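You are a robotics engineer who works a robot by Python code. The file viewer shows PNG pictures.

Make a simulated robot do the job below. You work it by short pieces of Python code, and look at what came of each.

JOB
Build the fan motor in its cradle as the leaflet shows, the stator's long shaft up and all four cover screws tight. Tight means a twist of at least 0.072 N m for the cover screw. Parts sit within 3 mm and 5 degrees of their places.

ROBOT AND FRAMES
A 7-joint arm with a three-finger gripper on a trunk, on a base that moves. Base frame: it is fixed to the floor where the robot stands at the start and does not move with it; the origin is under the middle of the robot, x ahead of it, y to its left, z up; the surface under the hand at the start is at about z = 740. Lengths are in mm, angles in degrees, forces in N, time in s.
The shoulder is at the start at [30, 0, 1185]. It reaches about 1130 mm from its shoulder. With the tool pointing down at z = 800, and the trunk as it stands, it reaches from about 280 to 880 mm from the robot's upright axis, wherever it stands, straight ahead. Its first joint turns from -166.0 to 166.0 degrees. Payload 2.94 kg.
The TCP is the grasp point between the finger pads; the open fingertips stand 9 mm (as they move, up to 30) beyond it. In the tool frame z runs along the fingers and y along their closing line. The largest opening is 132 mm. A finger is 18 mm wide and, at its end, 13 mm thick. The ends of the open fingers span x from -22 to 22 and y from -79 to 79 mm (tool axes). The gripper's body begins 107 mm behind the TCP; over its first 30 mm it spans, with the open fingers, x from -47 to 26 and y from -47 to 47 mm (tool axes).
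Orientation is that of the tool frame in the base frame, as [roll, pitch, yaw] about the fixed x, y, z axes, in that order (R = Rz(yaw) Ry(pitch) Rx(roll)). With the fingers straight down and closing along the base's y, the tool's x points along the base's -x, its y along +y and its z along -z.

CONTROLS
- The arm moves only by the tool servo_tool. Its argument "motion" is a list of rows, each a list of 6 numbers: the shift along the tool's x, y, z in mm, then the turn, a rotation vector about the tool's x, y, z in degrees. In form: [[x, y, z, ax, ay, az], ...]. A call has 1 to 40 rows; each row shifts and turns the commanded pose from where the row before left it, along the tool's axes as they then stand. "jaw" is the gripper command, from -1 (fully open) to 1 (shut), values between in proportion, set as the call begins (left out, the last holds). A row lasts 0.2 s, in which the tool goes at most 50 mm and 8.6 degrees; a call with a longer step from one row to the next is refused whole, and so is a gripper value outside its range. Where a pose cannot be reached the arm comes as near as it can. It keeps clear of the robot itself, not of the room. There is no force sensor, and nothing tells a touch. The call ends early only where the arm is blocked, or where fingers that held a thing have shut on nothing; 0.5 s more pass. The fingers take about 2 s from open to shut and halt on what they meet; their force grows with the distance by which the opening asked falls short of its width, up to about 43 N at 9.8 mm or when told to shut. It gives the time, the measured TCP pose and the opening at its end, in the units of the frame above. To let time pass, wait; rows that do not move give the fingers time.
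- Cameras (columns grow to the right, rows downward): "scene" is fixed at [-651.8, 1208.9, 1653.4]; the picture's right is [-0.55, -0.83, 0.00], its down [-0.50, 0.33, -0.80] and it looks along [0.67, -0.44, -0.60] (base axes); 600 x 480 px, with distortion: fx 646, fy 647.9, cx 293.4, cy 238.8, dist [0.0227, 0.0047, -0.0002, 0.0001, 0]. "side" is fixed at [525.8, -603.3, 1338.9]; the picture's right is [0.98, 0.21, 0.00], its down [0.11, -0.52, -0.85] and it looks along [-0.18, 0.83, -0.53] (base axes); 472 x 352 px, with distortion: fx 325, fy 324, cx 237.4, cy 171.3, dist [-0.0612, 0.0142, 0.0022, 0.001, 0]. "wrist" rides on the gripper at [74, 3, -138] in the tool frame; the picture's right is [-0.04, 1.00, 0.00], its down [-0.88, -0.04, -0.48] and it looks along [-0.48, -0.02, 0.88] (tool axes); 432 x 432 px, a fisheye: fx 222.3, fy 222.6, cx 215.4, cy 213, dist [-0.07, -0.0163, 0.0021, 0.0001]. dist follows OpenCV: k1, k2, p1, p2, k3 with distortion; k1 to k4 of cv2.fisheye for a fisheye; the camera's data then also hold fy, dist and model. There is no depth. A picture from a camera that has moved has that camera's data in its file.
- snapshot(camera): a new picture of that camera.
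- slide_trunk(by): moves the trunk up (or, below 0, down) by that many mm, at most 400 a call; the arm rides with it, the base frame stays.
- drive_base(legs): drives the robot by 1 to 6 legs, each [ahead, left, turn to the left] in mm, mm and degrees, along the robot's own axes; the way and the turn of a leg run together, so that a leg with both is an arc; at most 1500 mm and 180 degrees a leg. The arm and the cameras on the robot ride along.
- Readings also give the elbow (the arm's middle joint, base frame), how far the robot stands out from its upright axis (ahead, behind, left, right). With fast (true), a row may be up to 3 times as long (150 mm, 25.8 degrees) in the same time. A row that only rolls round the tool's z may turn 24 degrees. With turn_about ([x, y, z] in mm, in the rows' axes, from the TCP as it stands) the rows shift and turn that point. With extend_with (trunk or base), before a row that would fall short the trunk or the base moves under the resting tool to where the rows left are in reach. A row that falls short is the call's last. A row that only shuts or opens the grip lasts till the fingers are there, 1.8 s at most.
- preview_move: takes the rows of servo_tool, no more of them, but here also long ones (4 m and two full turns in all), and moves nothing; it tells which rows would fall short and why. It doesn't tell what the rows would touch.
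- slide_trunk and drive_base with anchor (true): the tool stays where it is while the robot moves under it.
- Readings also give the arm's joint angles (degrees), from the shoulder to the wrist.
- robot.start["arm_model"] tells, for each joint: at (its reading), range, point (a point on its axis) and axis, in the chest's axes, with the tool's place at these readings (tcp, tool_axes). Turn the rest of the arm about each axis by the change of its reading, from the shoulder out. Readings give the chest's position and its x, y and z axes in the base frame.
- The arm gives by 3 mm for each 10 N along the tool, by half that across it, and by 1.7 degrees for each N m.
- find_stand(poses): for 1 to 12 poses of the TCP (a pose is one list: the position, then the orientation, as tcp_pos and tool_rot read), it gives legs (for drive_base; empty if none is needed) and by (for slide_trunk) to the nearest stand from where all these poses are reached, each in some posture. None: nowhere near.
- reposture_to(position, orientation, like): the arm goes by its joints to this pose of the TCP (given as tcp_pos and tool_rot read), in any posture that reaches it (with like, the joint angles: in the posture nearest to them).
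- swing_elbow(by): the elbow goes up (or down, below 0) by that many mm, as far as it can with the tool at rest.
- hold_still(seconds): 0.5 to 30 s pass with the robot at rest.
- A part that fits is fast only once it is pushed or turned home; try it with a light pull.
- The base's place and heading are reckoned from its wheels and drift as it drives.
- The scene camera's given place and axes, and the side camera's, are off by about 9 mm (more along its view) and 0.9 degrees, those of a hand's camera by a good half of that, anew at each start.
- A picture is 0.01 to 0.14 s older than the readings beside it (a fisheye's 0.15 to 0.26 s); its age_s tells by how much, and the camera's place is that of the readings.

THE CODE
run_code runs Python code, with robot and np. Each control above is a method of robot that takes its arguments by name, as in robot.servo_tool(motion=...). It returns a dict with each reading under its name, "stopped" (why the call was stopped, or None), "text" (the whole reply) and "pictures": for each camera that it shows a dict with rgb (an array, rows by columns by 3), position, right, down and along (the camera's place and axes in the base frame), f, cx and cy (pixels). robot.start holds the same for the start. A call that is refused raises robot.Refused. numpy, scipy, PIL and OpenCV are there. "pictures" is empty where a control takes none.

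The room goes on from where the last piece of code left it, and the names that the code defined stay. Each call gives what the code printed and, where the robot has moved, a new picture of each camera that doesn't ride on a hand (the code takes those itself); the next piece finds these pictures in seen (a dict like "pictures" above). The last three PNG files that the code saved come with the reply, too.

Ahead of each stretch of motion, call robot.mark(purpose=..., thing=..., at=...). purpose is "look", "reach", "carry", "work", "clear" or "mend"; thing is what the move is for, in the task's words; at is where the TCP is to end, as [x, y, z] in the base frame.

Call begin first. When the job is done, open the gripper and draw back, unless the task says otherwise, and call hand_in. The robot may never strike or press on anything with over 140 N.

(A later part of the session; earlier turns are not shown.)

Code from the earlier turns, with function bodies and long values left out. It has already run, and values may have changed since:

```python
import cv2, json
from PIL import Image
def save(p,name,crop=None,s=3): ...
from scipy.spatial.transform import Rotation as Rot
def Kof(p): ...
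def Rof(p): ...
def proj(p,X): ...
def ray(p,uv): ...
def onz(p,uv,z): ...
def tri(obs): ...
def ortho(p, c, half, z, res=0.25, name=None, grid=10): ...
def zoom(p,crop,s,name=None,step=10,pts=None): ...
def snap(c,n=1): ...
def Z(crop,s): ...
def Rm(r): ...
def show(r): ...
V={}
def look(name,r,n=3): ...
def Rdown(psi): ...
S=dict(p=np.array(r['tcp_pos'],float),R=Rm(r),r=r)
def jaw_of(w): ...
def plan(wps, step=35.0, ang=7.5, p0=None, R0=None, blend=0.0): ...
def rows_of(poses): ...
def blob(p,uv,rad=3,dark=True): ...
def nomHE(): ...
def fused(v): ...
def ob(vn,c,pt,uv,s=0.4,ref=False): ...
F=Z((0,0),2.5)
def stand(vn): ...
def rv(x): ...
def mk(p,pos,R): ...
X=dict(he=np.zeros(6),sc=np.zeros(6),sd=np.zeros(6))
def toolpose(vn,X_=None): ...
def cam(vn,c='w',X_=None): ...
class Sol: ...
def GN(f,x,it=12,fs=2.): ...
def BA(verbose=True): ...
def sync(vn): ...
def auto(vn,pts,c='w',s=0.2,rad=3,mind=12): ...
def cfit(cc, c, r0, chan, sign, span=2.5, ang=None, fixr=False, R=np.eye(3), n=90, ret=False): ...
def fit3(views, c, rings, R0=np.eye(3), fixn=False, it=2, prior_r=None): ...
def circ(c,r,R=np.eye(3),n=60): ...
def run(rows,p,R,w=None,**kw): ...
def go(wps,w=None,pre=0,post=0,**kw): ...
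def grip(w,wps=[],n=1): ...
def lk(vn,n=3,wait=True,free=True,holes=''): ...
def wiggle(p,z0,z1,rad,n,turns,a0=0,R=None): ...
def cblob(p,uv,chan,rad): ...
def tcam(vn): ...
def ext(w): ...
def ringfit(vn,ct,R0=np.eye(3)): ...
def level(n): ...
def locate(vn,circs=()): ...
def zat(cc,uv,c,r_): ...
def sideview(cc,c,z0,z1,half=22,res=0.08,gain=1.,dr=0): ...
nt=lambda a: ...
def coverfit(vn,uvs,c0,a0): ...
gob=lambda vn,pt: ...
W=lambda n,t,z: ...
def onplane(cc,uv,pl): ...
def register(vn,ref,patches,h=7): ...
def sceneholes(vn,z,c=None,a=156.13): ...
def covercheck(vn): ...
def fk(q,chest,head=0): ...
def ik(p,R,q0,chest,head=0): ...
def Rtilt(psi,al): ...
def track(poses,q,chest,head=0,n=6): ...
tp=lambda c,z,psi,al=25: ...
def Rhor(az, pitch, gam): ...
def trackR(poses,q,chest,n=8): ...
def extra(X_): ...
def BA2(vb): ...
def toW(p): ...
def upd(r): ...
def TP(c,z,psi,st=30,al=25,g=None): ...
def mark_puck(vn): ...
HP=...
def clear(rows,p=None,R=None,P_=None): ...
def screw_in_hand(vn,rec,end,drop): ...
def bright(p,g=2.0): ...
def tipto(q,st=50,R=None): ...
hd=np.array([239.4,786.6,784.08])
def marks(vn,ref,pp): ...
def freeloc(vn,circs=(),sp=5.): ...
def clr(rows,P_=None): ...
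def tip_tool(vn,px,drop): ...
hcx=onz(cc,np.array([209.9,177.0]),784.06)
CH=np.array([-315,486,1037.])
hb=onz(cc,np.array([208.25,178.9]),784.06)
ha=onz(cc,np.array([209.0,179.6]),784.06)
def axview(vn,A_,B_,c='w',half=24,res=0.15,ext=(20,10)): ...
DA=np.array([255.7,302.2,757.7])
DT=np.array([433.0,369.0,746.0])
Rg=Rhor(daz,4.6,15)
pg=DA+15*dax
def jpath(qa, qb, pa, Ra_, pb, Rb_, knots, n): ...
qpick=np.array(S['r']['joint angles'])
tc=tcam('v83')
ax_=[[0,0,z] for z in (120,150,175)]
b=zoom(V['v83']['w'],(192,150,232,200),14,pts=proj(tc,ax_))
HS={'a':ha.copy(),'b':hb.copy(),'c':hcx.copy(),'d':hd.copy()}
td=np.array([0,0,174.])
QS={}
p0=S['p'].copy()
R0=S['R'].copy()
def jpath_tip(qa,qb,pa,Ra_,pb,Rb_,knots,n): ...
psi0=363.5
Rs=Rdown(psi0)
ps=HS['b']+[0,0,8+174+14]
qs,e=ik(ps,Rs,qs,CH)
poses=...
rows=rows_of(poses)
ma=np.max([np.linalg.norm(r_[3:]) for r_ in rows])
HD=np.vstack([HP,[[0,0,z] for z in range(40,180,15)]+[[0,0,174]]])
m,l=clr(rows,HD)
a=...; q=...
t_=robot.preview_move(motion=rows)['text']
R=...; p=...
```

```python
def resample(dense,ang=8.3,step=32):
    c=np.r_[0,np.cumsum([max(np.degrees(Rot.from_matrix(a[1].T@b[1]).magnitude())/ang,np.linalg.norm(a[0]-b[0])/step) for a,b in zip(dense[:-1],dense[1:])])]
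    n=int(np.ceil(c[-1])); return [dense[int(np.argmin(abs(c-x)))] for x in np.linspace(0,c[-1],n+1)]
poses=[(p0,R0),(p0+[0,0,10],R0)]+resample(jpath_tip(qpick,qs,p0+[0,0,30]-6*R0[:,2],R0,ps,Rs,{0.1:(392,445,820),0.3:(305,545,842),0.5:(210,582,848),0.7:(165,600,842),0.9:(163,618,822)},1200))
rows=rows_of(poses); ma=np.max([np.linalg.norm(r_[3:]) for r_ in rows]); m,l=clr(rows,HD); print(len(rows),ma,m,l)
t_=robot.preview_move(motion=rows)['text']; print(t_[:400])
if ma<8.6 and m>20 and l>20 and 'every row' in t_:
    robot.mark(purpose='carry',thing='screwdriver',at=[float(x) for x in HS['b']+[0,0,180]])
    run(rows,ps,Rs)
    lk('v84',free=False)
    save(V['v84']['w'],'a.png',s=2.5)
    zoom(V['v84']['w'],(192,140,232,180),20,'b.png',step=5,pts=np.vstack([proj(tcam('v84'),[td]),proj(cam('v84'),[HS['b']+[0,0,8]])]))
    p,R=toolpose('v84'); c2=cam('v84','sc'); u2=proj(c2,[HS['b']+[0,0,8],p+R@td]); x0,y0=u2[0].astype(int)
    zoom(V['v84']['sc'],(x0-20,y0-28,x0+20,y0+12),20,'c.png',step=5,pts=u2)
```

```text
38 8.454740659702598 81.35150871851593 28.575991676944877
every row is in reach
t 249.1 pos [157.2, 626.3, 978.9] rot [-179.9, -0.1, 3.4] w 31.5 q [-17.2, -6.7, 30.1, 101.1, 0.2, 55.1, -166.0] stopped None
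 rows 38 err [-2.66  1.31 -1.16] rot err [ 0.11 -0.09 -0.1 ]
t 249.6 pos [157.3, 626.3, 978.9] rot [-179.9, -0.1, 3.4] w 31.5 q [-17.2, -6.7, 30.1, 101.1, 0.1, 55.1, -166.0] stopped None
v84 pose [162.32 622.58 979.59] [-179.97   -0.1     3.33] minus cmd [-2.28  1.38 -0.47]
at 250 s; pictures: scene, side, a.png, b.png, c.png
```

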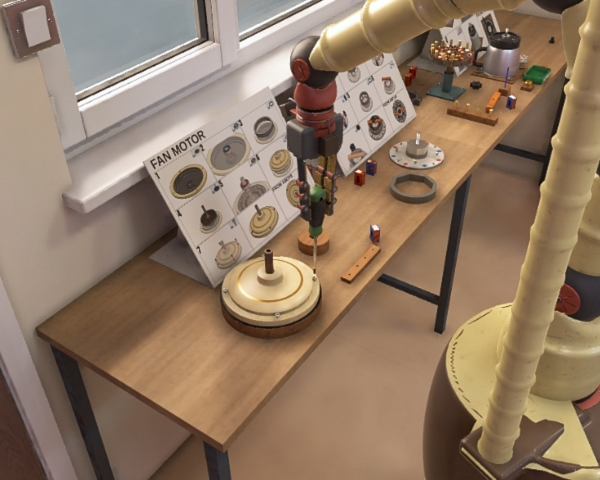

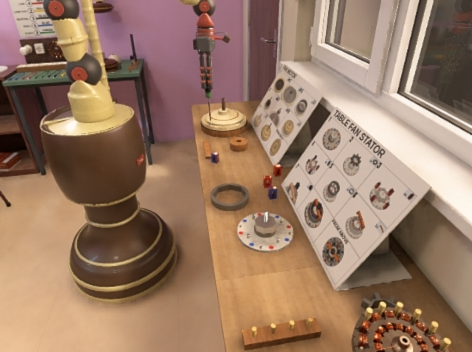

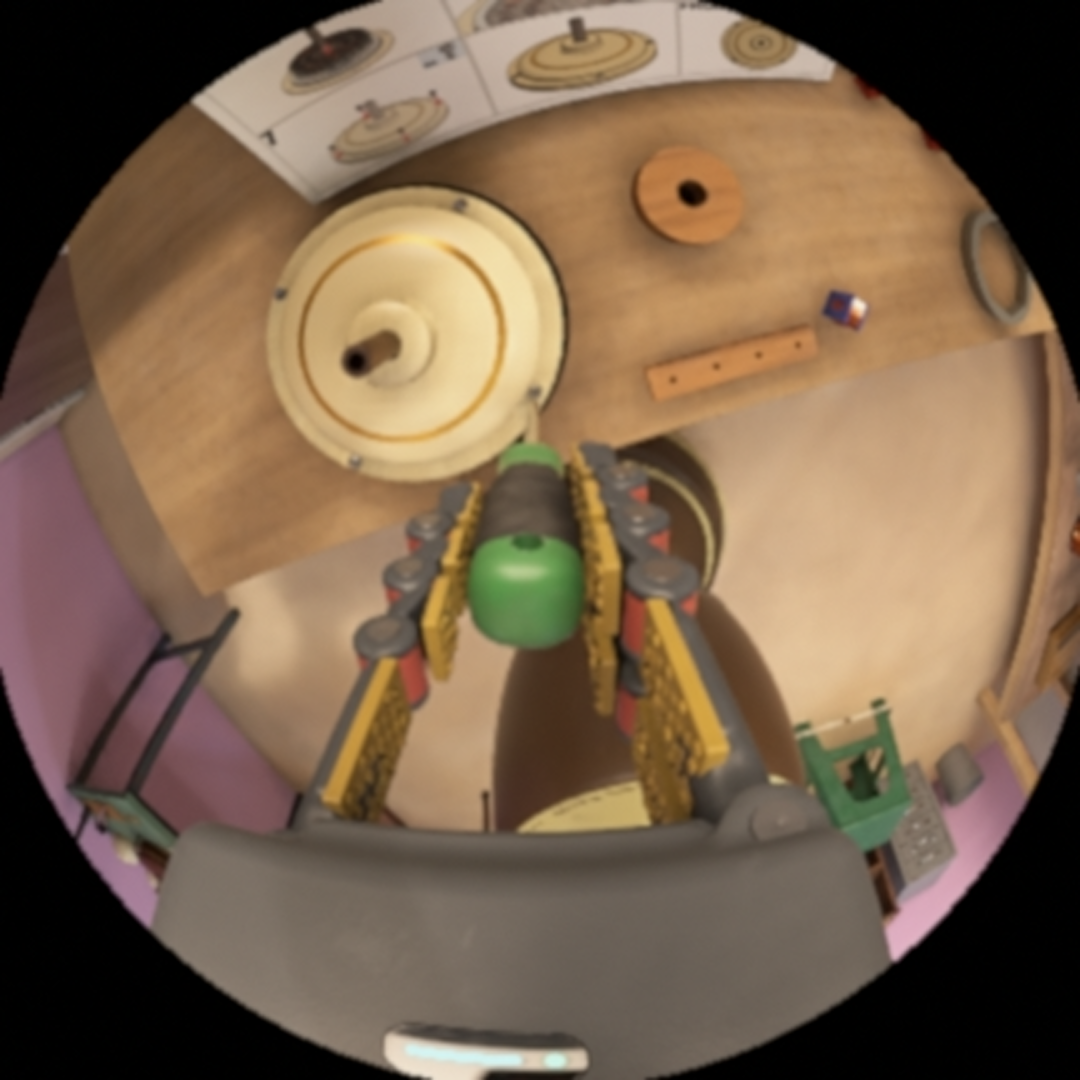

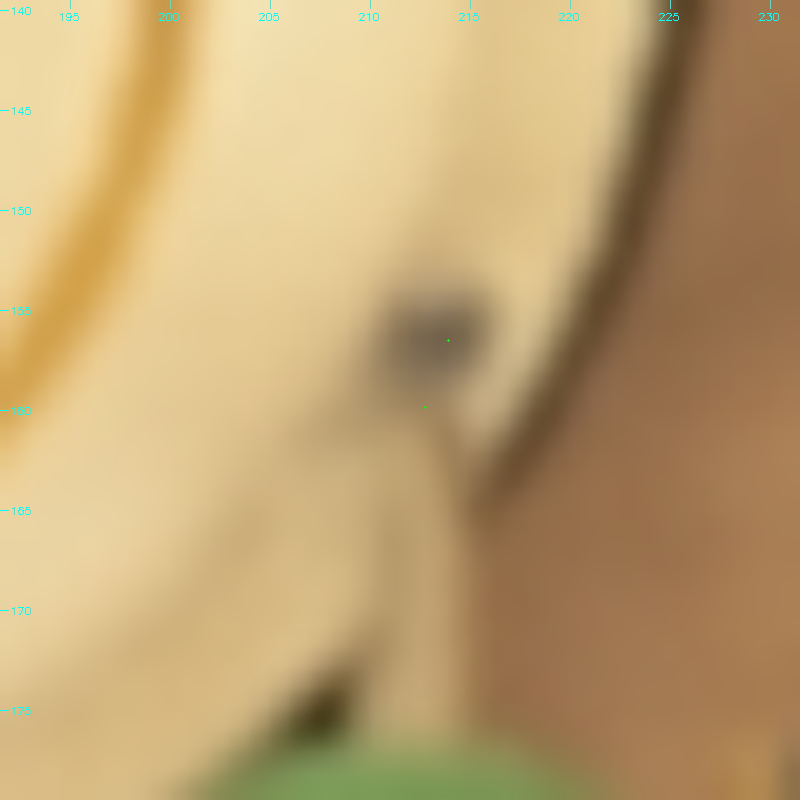

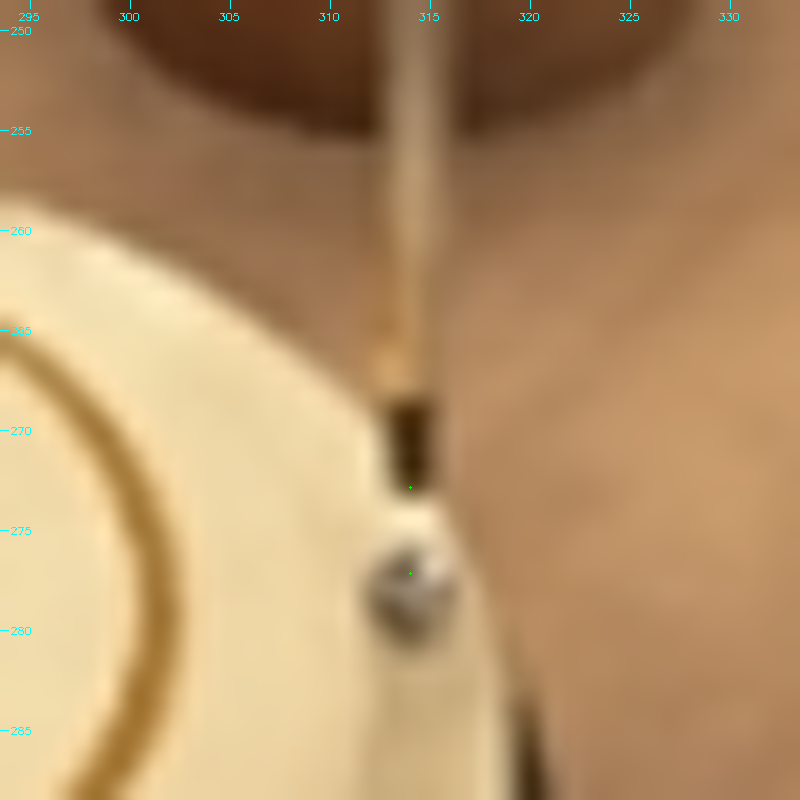

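```python
cc=cam('v84'); p,R=toolpose('v84')
for k,g in dict(b=(213.3,156.5),a=F(461,205),d=F(281,293),c=F(355,463)).items():
    u=blob(cc,np.array(g),4); print(k,u,onz(cc,u,790.3)-HS[k])
sb=onz(cc,np.array([213.4,156.4]),790.3); print(sb, p+R@td)
td=np.array([0.2,-0.15,174.])
sb[:2]=0.6*sb[:2]+0.4*HS['b'][:2]
d=np.r_[sb[:2],793.]-(p+R@td); print(d)
go([(S['p']+d*[1,1,0.6],None),(S['p']+d,None)])
lk('v85',free=False)
PR=[((410,237),802.5),((301,335),802.5),((400,438),802.5),((503,335),802.5),((692,193),769.4),((673,380),751),((758,355),751),((268,138),'L'),((440,55),'L'),((315,203),'L'),((355,362),875.7),((208,595),740)]
def shot(vn,k,ref='v84',PR_=None,zs=792):
    if ref: marks(vn,ref,PR if PR_ is None else PR_)
    p,R=toolpose(vn); t=p+R@td; s_=np.r_[SC[k][:2],zs]; print('tip',t,'minus screw',t-s_)
    a=zoom(V[vn]['w'],(198,146,228,176),14,step=5,pts=np.vstack([proj(tcam(vn),[td]),proj(cam(vn),[s_])]))
    ims=[a]
    for c in ('sc','sd'):
        u2=proj(cam(vn,c),[s_,t]); x0,y0=u2[0].astype(int); ims.append(zoom(V[vn][c],(x0-15,y0-20,x0+15,y0+10),14,step=5,pts=u2))
    return np.hstack(ims)
SC={k:HS[k].copy() for k in HS}; SC['b']=sb
Image.fromarray(np.vstack([shot('v84','b',None),shot('v85','b')])).save('a.png')
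```

```text
b [213.69 156.07] [0.28 0.36 6.24]
a [183.29  82.34] [-1.34  1.93  6.24]
d [112.3  117.31] [-1.48 -0.19  6.22]
c [141.88 184.92] [-1.25  0.09  6.24]
[164.35 622.   790.3 ] [162.61 622.69 805.59]
[  1.65  -1.17 -12.59]
t 250.7 pos [159.9, 625.2, 967.5] rot [-179.9, -0.1, 3.4] w 31.5 q [-17.0, -6.1, 30.9, 101.3, 0.1, 53.6, -166.1] stopped None
 rows 2 err [-1.61  1.38  0.03] rot err [ 0.11 -0.09 -0.1 ]
t 251.2 pos [159.9, 625.1, 967.4] rot [-179.9, -0.1, 3.4] w 31.5 q [-17.0, -6.1, 30.9, 101.3, 0.2, 53.6, -166.2] stopped None
v85 pose [164.22 620.93 967.44] [-179.93   -0.06    3.34] minus cmd [-2.03  0.91 -0.04]
tip [162.8  622.85 805.59] minus screw [-1.65  1.17 13.59]
v85 d [ 0.05  0.95 -0.16 -0.11 -0.   -0.02] rms [0.12 0.12 0.23 0.09 0.08 0.27 0.14 0.05 0.06 0.15 0.07 0.26] pose [164.28 621.89 967.28] [179.96  -0.05   3.33]
tip [164.64 621.93 793.28] minus screw [0.19 0.25 1.28]
at 251 s; pictures: scene, side, a.png
```

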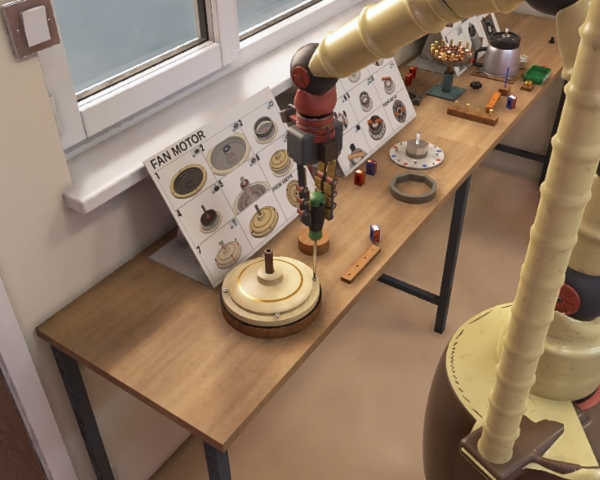

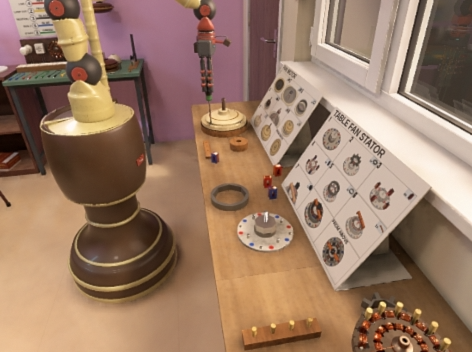

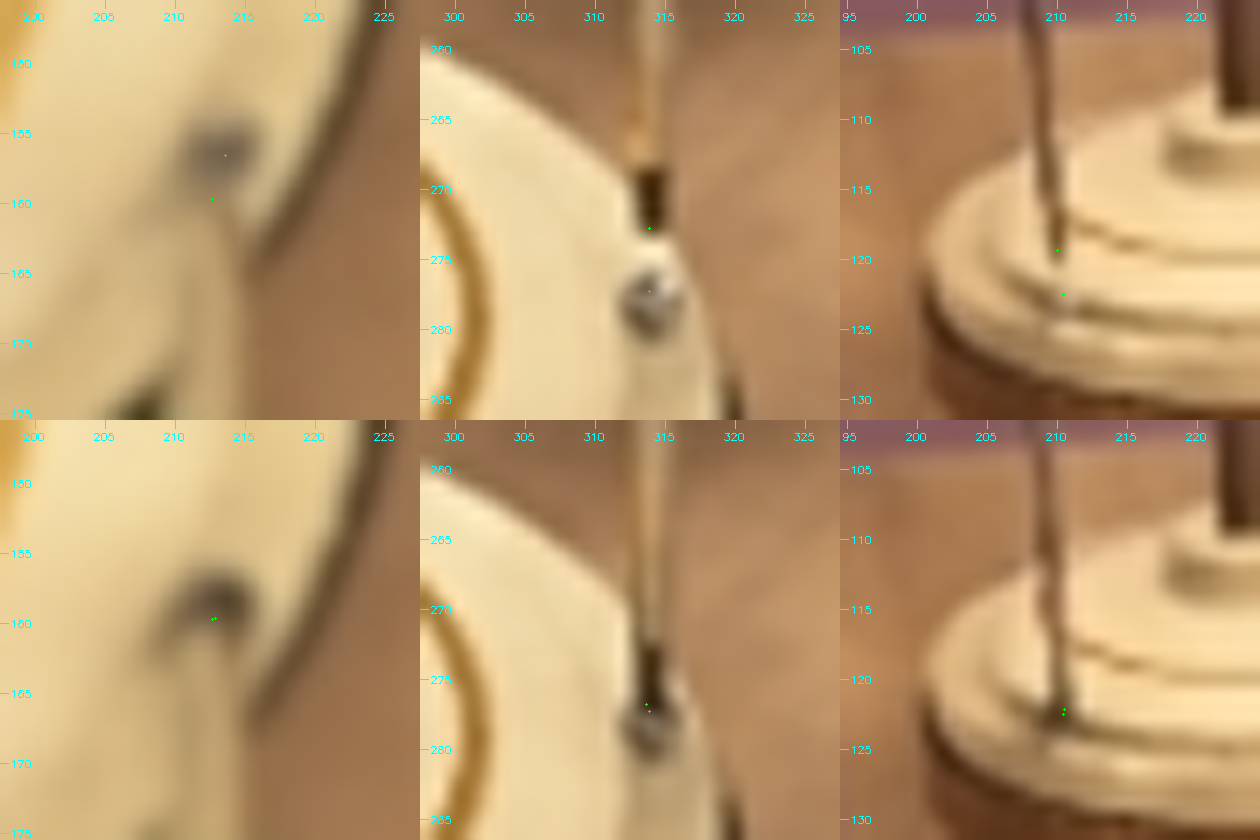

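```python
robot.mark(purpose='work',thing='cover screw',at=[float(x) for x in S['p']+[0,0,-6]])
go([(S['p']+[0,0,-6],None,3)])
lk('v86',free=False)
Image.fromarray(np.vstack([shot('v85','b',None),shot('v86','b')])).save('a.png'); print(S['p'])
```

```text
t 251.9 pos [160.6, 624.6, 965.7] rot [-179.9, 0.1, 3.3] w 31.5 q [-16.9, -5.7, 30.9, 101.0, 0.2, 53.6, -166.3] stopped None
 rows 2 err [-0.91  0.78  4.23] rot err [ 0.09  0.11 -0.2 ]
t 252.4 pos [160.1, 625.1, 965.7] rot [180.0, -0.1, 3.3] w 31.5 q [-17.1, -5.8, 30.9, 101.1, -0.1, 53.5, -165.9] stopped None
v86 pose [164.16 621.89 965.94] [179.94  -0.09   3.27] minus cmd [-2.09  1.86  4.47]
tip [164.64 621.93 793.28] minus screw [0.19 0.25 1.28]
v86 d [ 0.4  -0.31 -0.27 -0.01  0.12  0.02] rms [0.12 0.1  0.23 0.11 0.06 0.22 0.21 0.05 0.05 0.14 0.08 0.24] pose [164.56 621.58 965.67] [179.94   0.03   3.29]
tip [164.67 621.54 791.67] minus screw [ 0.22 -0.14 -0.33]
[166.25 620.03 961.47]
at 252 s; pictures: scene, side, a.png
```

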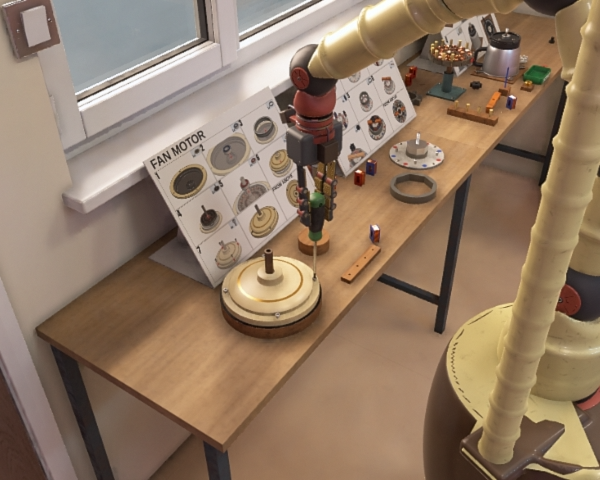

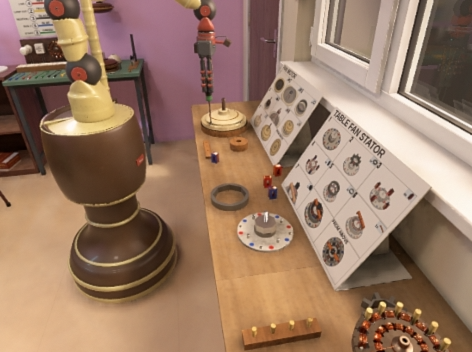

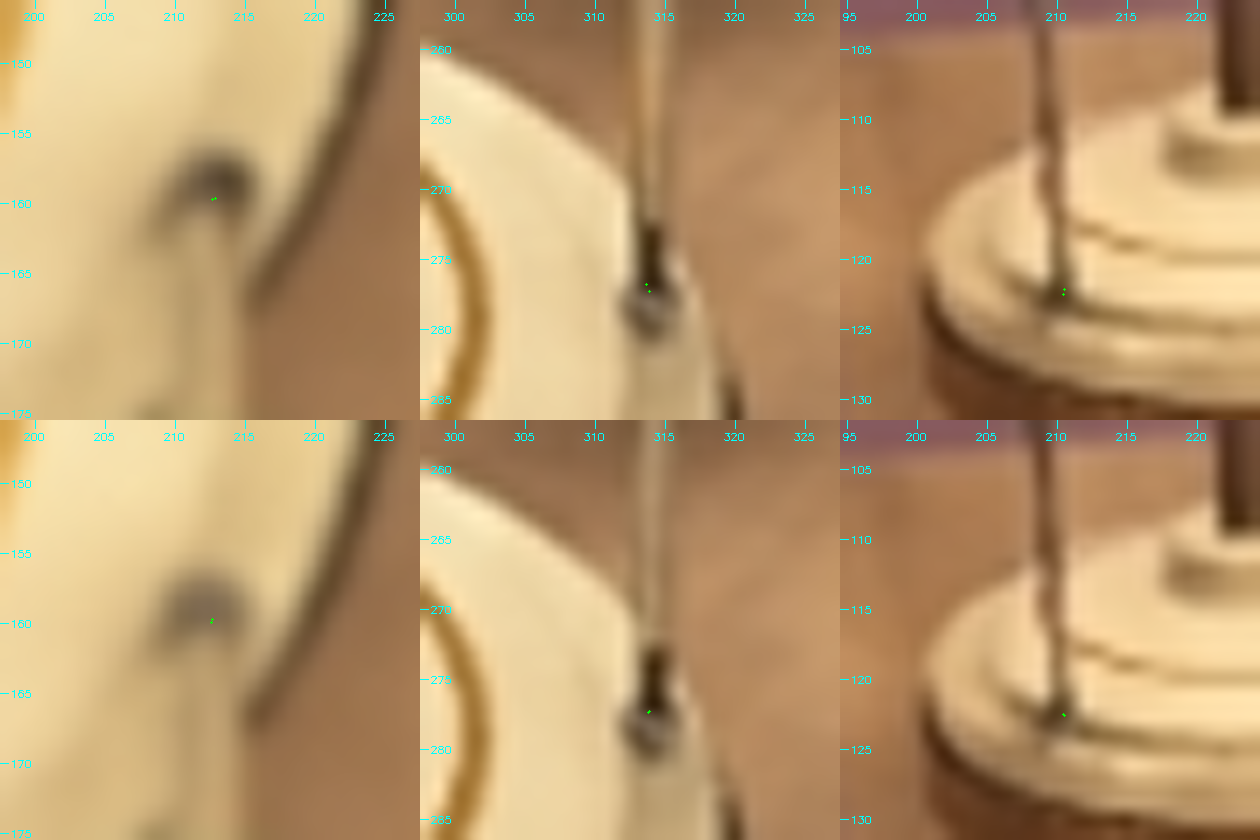

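```python
def roll_rows(a):
    n=int(np.ceil(abs(a)/24-1e-9)); return [[0,0,0,0,0,float(a/n)]]*n
def roll(a): return run(roll_rows(a),S['p'],S['R']@rv([0,0,a]))
roll(96)
lk('v87',free=False)
PR2=[PR[i] for i in (0,1,2,3,4,5,6)]
Image.fromarray(np.vstack([shot('v86','b',None),shot('v87','b',None)])).save('a.png'); save(V['v87']['w'],'b.png',s=2.5)
```

```text
t 253.5 pos [160.2, 624.7, 964.7] rot [-179.9, -0.1, -92.5] w 31.5 q [-17.1, -5.6, 30.8, 101.2, -0.1, 53.5, -70.1] stopped None
 rows 4 err [-1.31  0.88  3.23] rot err [-0.1 -0.1  0. ]
t 254.0 pos [159.8, 624.7, 964.7] rot [-179.8, -0.1, -92.6] w 31.5 q [-17.1, -5.8, 30.8, 101.4, -0.2, 53.3, -69.9] stopped None
v87 pose [164.81 621.49 964.24] [-179.88   -0.09  -92.71] minus cmd [-1.44  1.47  2.77]
tip [164.67 621.54 791.67] minus screw [ 0.22 -0.14 -0.33]
tip [165.3  620.99 790.25] minus screw [ 0.85 -0.69 -1.75]
at 254 s; pictures: scene, side, a.png, b.png
```

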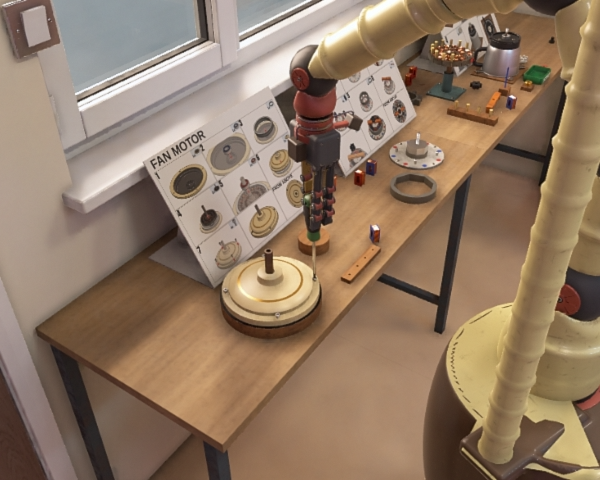

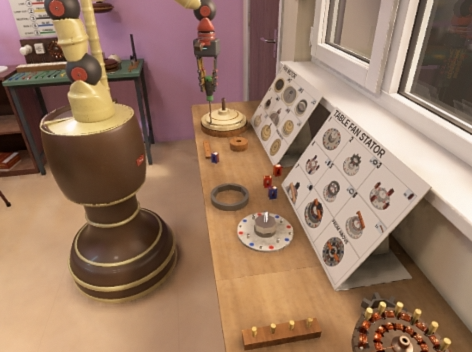

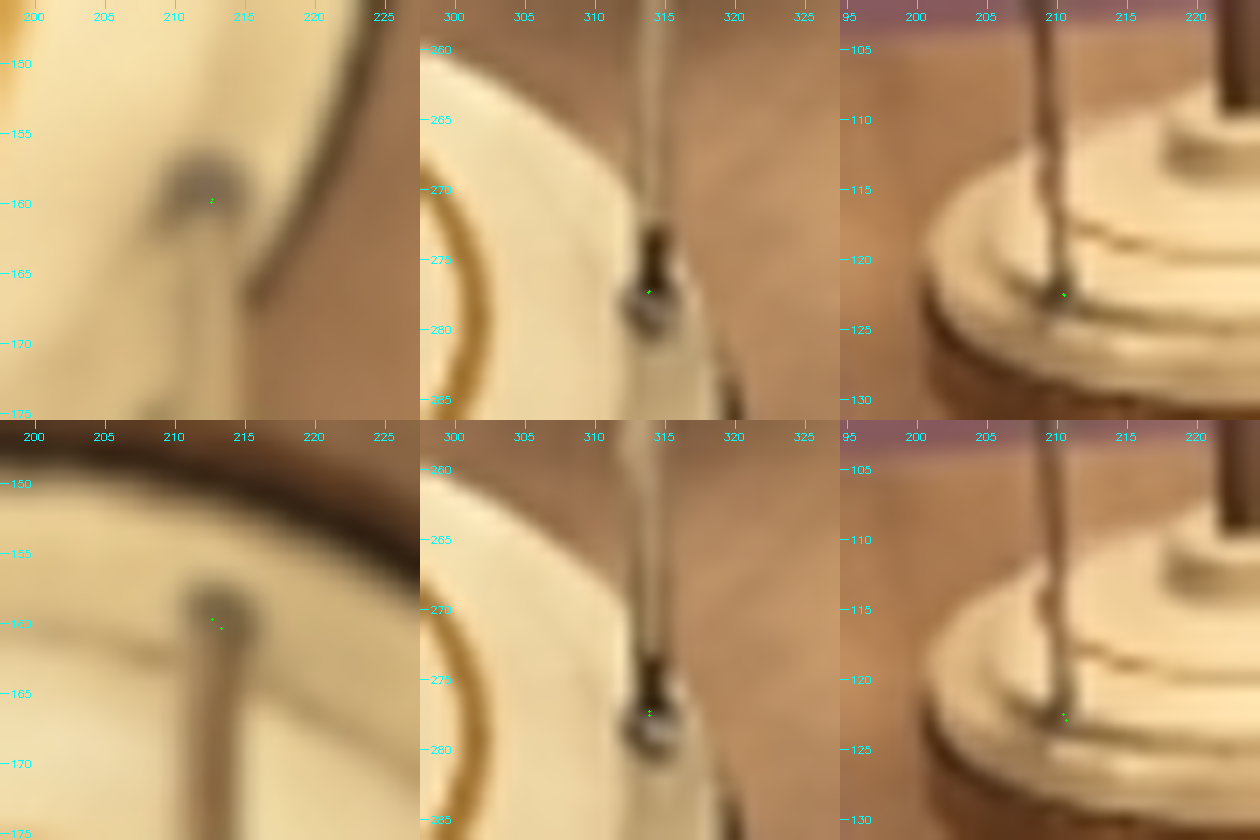

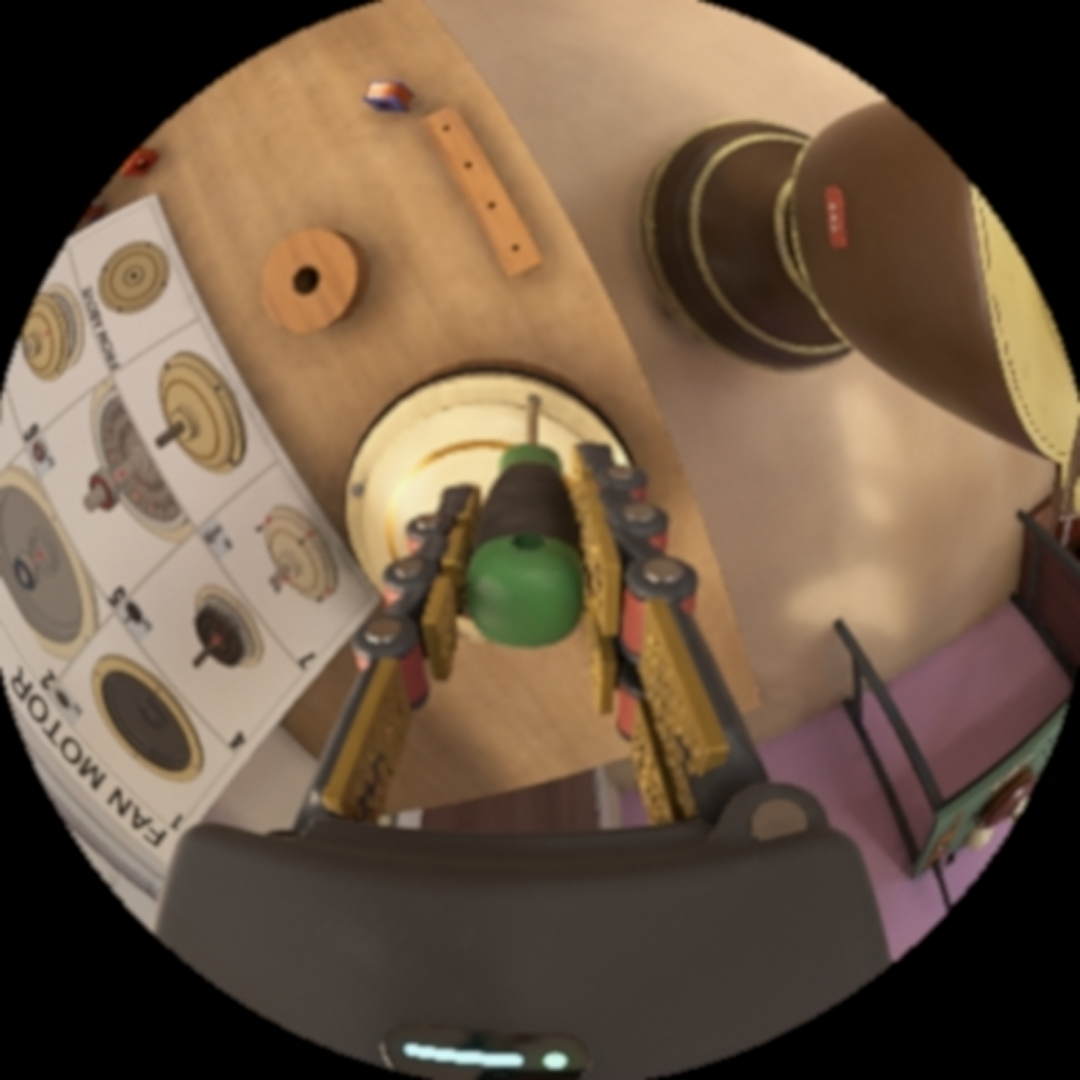

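```python
roll(238)
lk('v88',free=False)
Image.fromarray(np.vstack([shot('v87','b',None),shot('v88','b')])).save('a.png'); save(V['v88']['w'],'b.png',s=2.5)
```

```text
t 256.5 pos [160.5, 624.8, 964.2] rot [-179.9, 0.1, 29.5] w 31.5 q [-16.9, -5.4, 30.5, 101.4, 0.2, 53.4, 167.5] stopped None
 rows 10 err [-1.01  0.98  2.73] rot err [ 0.04  0.14 -0.  ]
t 257.0 pos [160.0, 624.4, 964.2] rot [-179.8, 0.0, 29.4] w 31.5 q [-16.8, -5.6, 30.5, 101.6, 0.3, 53.2, 167.6] stopped None
v88 pose [164.64 620.38 964.68] [-179.89   -0.01   29.34] minus cmd [-1.61  0.36  3.21]
tip [165.3  620.99 790.25] minus screw [ 0.85 -0.69 -1.75]
v88 d [-0.27  0.74 -0.61 -0.03 -0.07  0.07] rms [0.5  0.12 0.31 0.18 0.1  0.2  0.26 0.12 0.08 0.22 0.17 0.82] pose [164.37 621.12 964.07] [-179.94   -0.06   29.41]
tip [164.55 621.59 790.07] minus screw [ 0.1  -0.09 -1.93]
at 257 s; pictures: scene, side, a.png, b.png
```

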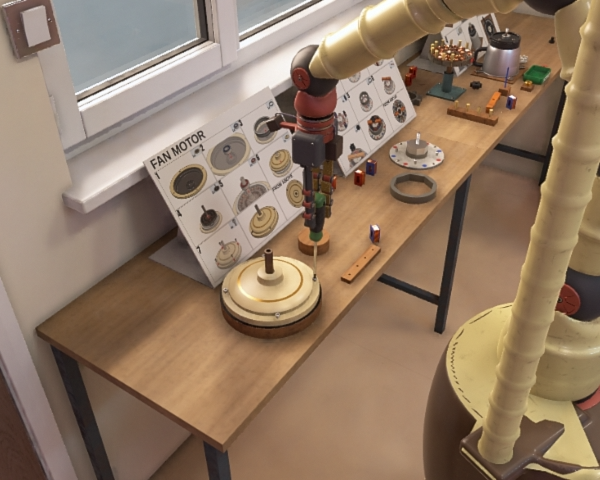

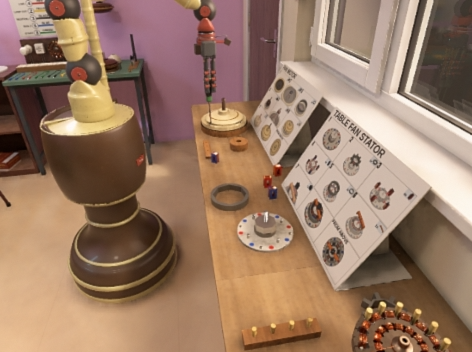

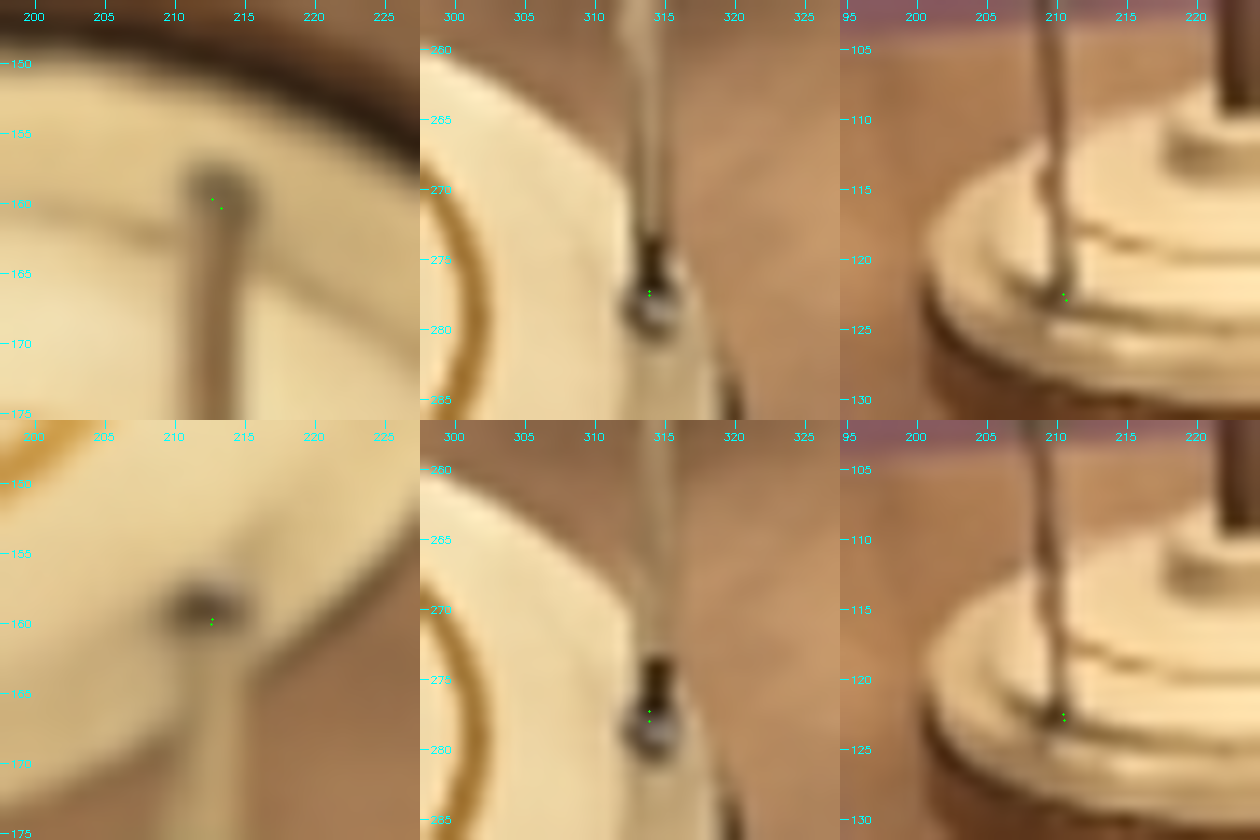

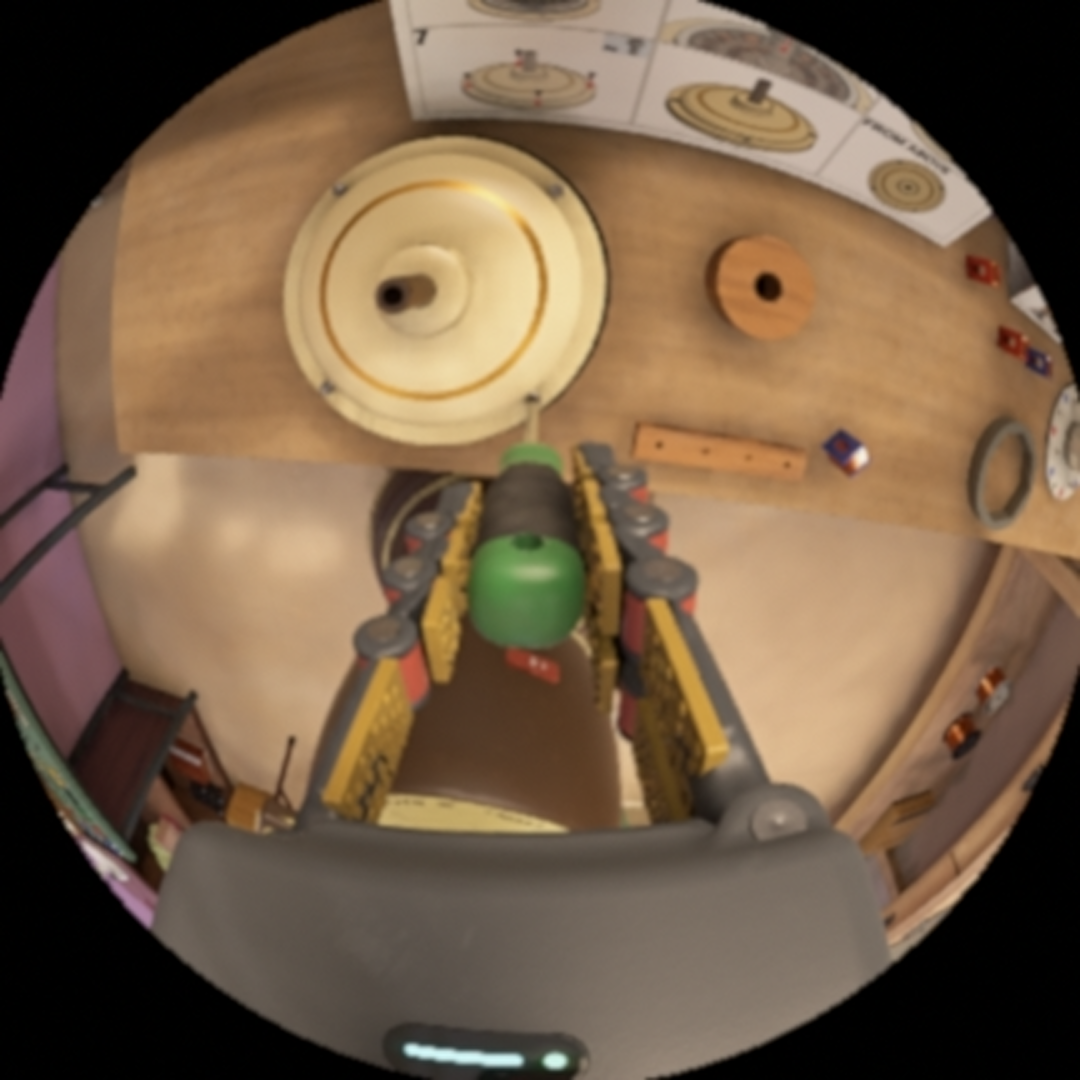

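```python
PR=PR[:11]
def rewind(lift,down,a):
    rows=[[0,0,-lift,0,0,0]]+roll_rows(-a)+[[0,0,down,0,0,0]]
    return run(rows,S['p']+[0,0,lift-down],S['R']@rv([0,0,-a]))
rewind(6,6.6,336)
lk('v89',free=False); im1=shot('v89','b')
roll(336)
lk('v90',free=False); im2=shot('v90','b')
Image.fromarray(np.vstack([im1,im2])).save('a.png')
```

```text
t 260.5 pos [160.4, 624.5, 965.4] rot [-180.0, -0.2, 5.7] w 31.5 q [-17.1, -5.3, 29.9, 102.1, 0.0, 53.0, -168.3] stopped None
 rows 16 err [-1.11  0.68  4.53] rot err [ 0.02 -0.2   0.2 ]
t 261.0 pos [160.8, 625.5, 964.6] rot [-179.9, 0.0, 5.6] w 31.5 q [-17.1, -5.0, 29.8, 101.8, 0.0, 53.3, -168.3] stopped None
v89 pose [165.36 620.93 964.03] [-179.97    0.02    5.58] minus cmd [-0.89  0.9   3.15]
v89 d [-0.59  0.82  0.95 -0.14  0.05 -0.06] rms [0.1  0.13 0.22 0.12 0.08 0.29 0.15 0.06 0.05 0.09 0.08] pose [164.77 621.75 964.97] [179.89   0.09   5.52]
tip [164.71 621.57 790.97] minus screw [ 0.26 -0.1  -1.03]
t 264.3 pos [160.7, 625.5, 963.0] rot [-179.8, -0.1, 29.5] w 31.5 q [-16.9, -5.0, 29.7, 102.1, 0.3, 53.0, 167.3] stopped None
 rows 14 err [-0.81  1.68  2.13] rot err [0.22 0.01 0.  ]
t 264.8 pos [159.1, 625.2, 963.8] rot [179.8, -0.2, 29.4] w 31.5 q [-17.1, -5.3, 29.8, 102.3, 0.1, 52.7, 167.9] stopped None
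v90 pose [163.77 621.05 964.3 ] [179.84  -0.21  29.33] minus cmd [-2.48  1.02  3.43]
v90 d [-0.19  0.69 -0.84  0.   -0.04  0.05] rms [0.53 0.11 0.28 0.21 0.08 0.23 0.23 0.14 0.09 0.21 0.19] pose [163.59 621.74 963.46] [179.82  -0.24  29.38]
tip [164.58 621.87 789.47] minus screw [ 0.13  0.19 -2.53]
at 265 s; pictures: scene, side, a.png
```

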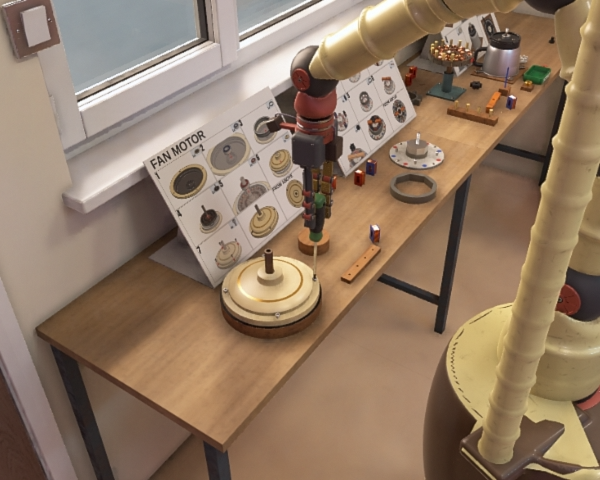

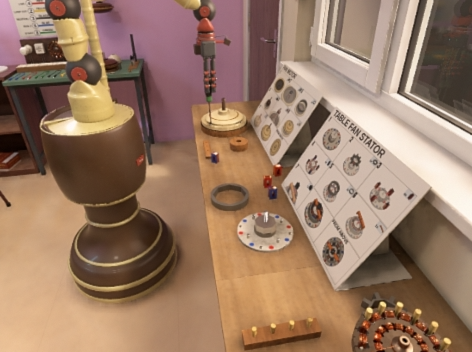

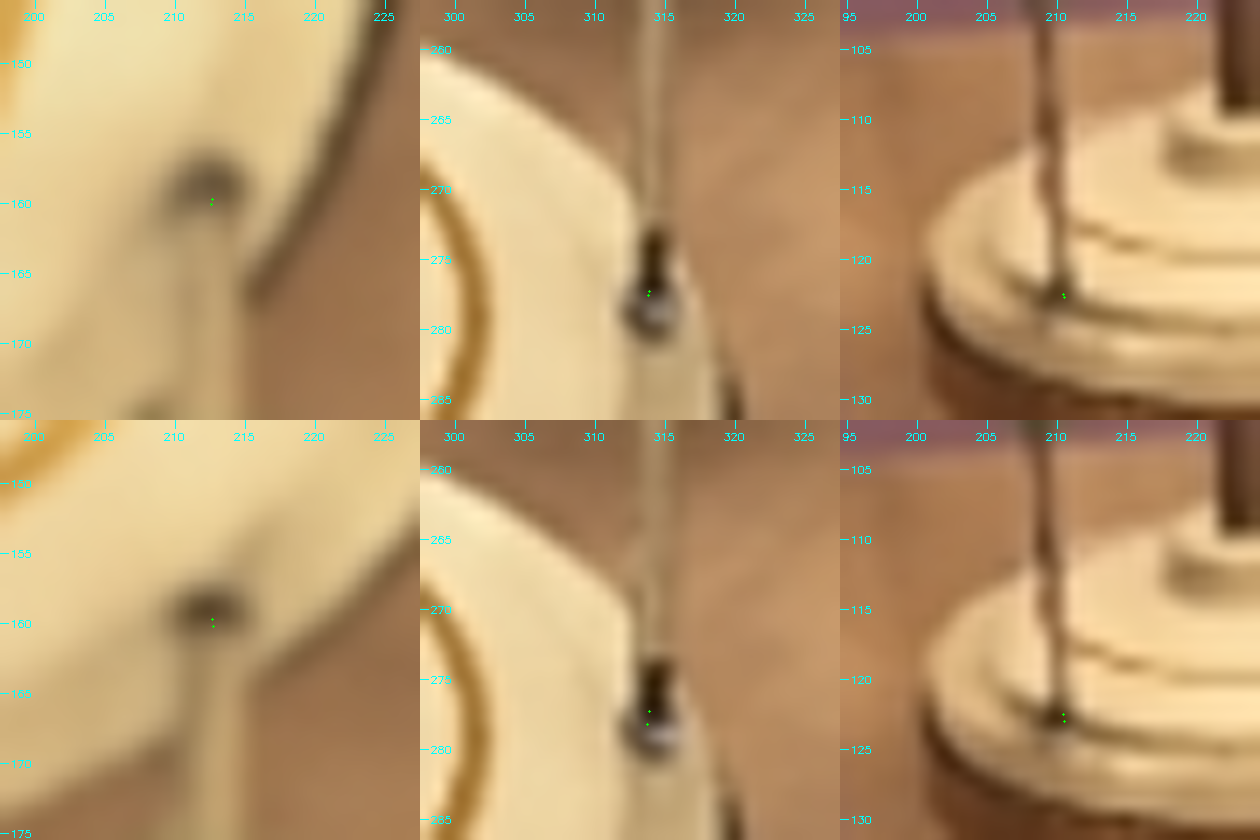

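```python
import io,contextlib
def quiet(f,*a,**k):
    with contextlib.redirect_stdout(io.StringIO()): return f(*a,**k)
NV=[91]
def hang(vn):
    g=V[vn]['w']['rgb'].astype(float)[:,:,1]; g=cv2.GaussianBlur(g,(0,0),0.7); sub=g[211:222,196:226]
    bg=cv2.morphologyEx(g,cv2.MORPH_CLOSE,np.ones((1,19)))[211:222,196:226]; w_=np.clip((bg-sub)/bg-0.12,0,0.3); w_[:3]=0
    return (w_.sum(0)@np.arange(196,226))/w_.sum()
def chk(k,ref,PR_,wait=True):
    vn='v%d'%NV[0]; NV[0]+=1
    quiet(lk,vn,free=False,wait=wait); quiet(marks,vn,ref,PR_); p,R=toolpose(vn); t=p+R@td
    lag=np.degrees(Rot.from_matrix(R@S['R'].T).as_rotvec())[2]; lag2=np.degrees(Rot.from_matrix(S['mR']@S['R'].T).as_rotvec())[2]
    print(vn,'tip-screw',(t[:2]-SC[k][:2]).round(2),'z %.2f press %.2f lag %.2f (%.2f) J7 %.1f hang %.2f w %.1f'%(t[2],p[2]-S['p'][2],lag,lag2,S['r']['joint angles'][6],hang(vn),S['r']['gripper_width']))
    return vn,t,lag
def stroke(lift,down,back,fwd):
    rows=[[0,0,-lift,0,0,0]]+roll_rows(-back)+[[0,0,down,0,0,0]]+roll_rows(fwd)
    return quiet(run,rows,S['p']+[0,0,lift-down],S['R']@rv([0,0,fwd-back]))
print([(k,round(hang(k),2)) for k in ['v84','v85','v86','v87','v88','v89','v90']])
ims=[]
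for i in range(3):
    stroke(6,6.6,336,336)
    vn,t,lag=chk('b','v84',PR); ims.append(quiet(shot,vn,'b',None))
    if lag>0.1 or np.linalg.norm(t[:2]-SC['b'][:2])>1.3: break
Image.fromarray(np.vstack(ims)).save('a.png')
```

```text
[('v84', np.float64(212.85)), ('v85', np.float64(212.8)), ('v86', np.float64(212.69)), ('v87', np.float64(214.65)), ('v88', np.float64(212.55)), ('v89', np.float64(212.57)), ('v90', np.float64(212.58))]
v91 tip-screw [ 0.07 -0.06] z 788.68 press 2.41 lag -0.17 (-0.20) J7 167.7 hang 212.43 w 31.5
v92 tip-screw [-0.11  0.1 ] z 788.20 press 2.53 lag -0.37 (-0.40) J7 168.0 hang 212.39 w 31.5
v93 tip-screw [-0.14  0.08] z 787.41 press 2.33 lag -0.00 (0.10) J7 167.6 hang 212.40 w 31.5
at 286 s; pictures: scene, side, a.png
```

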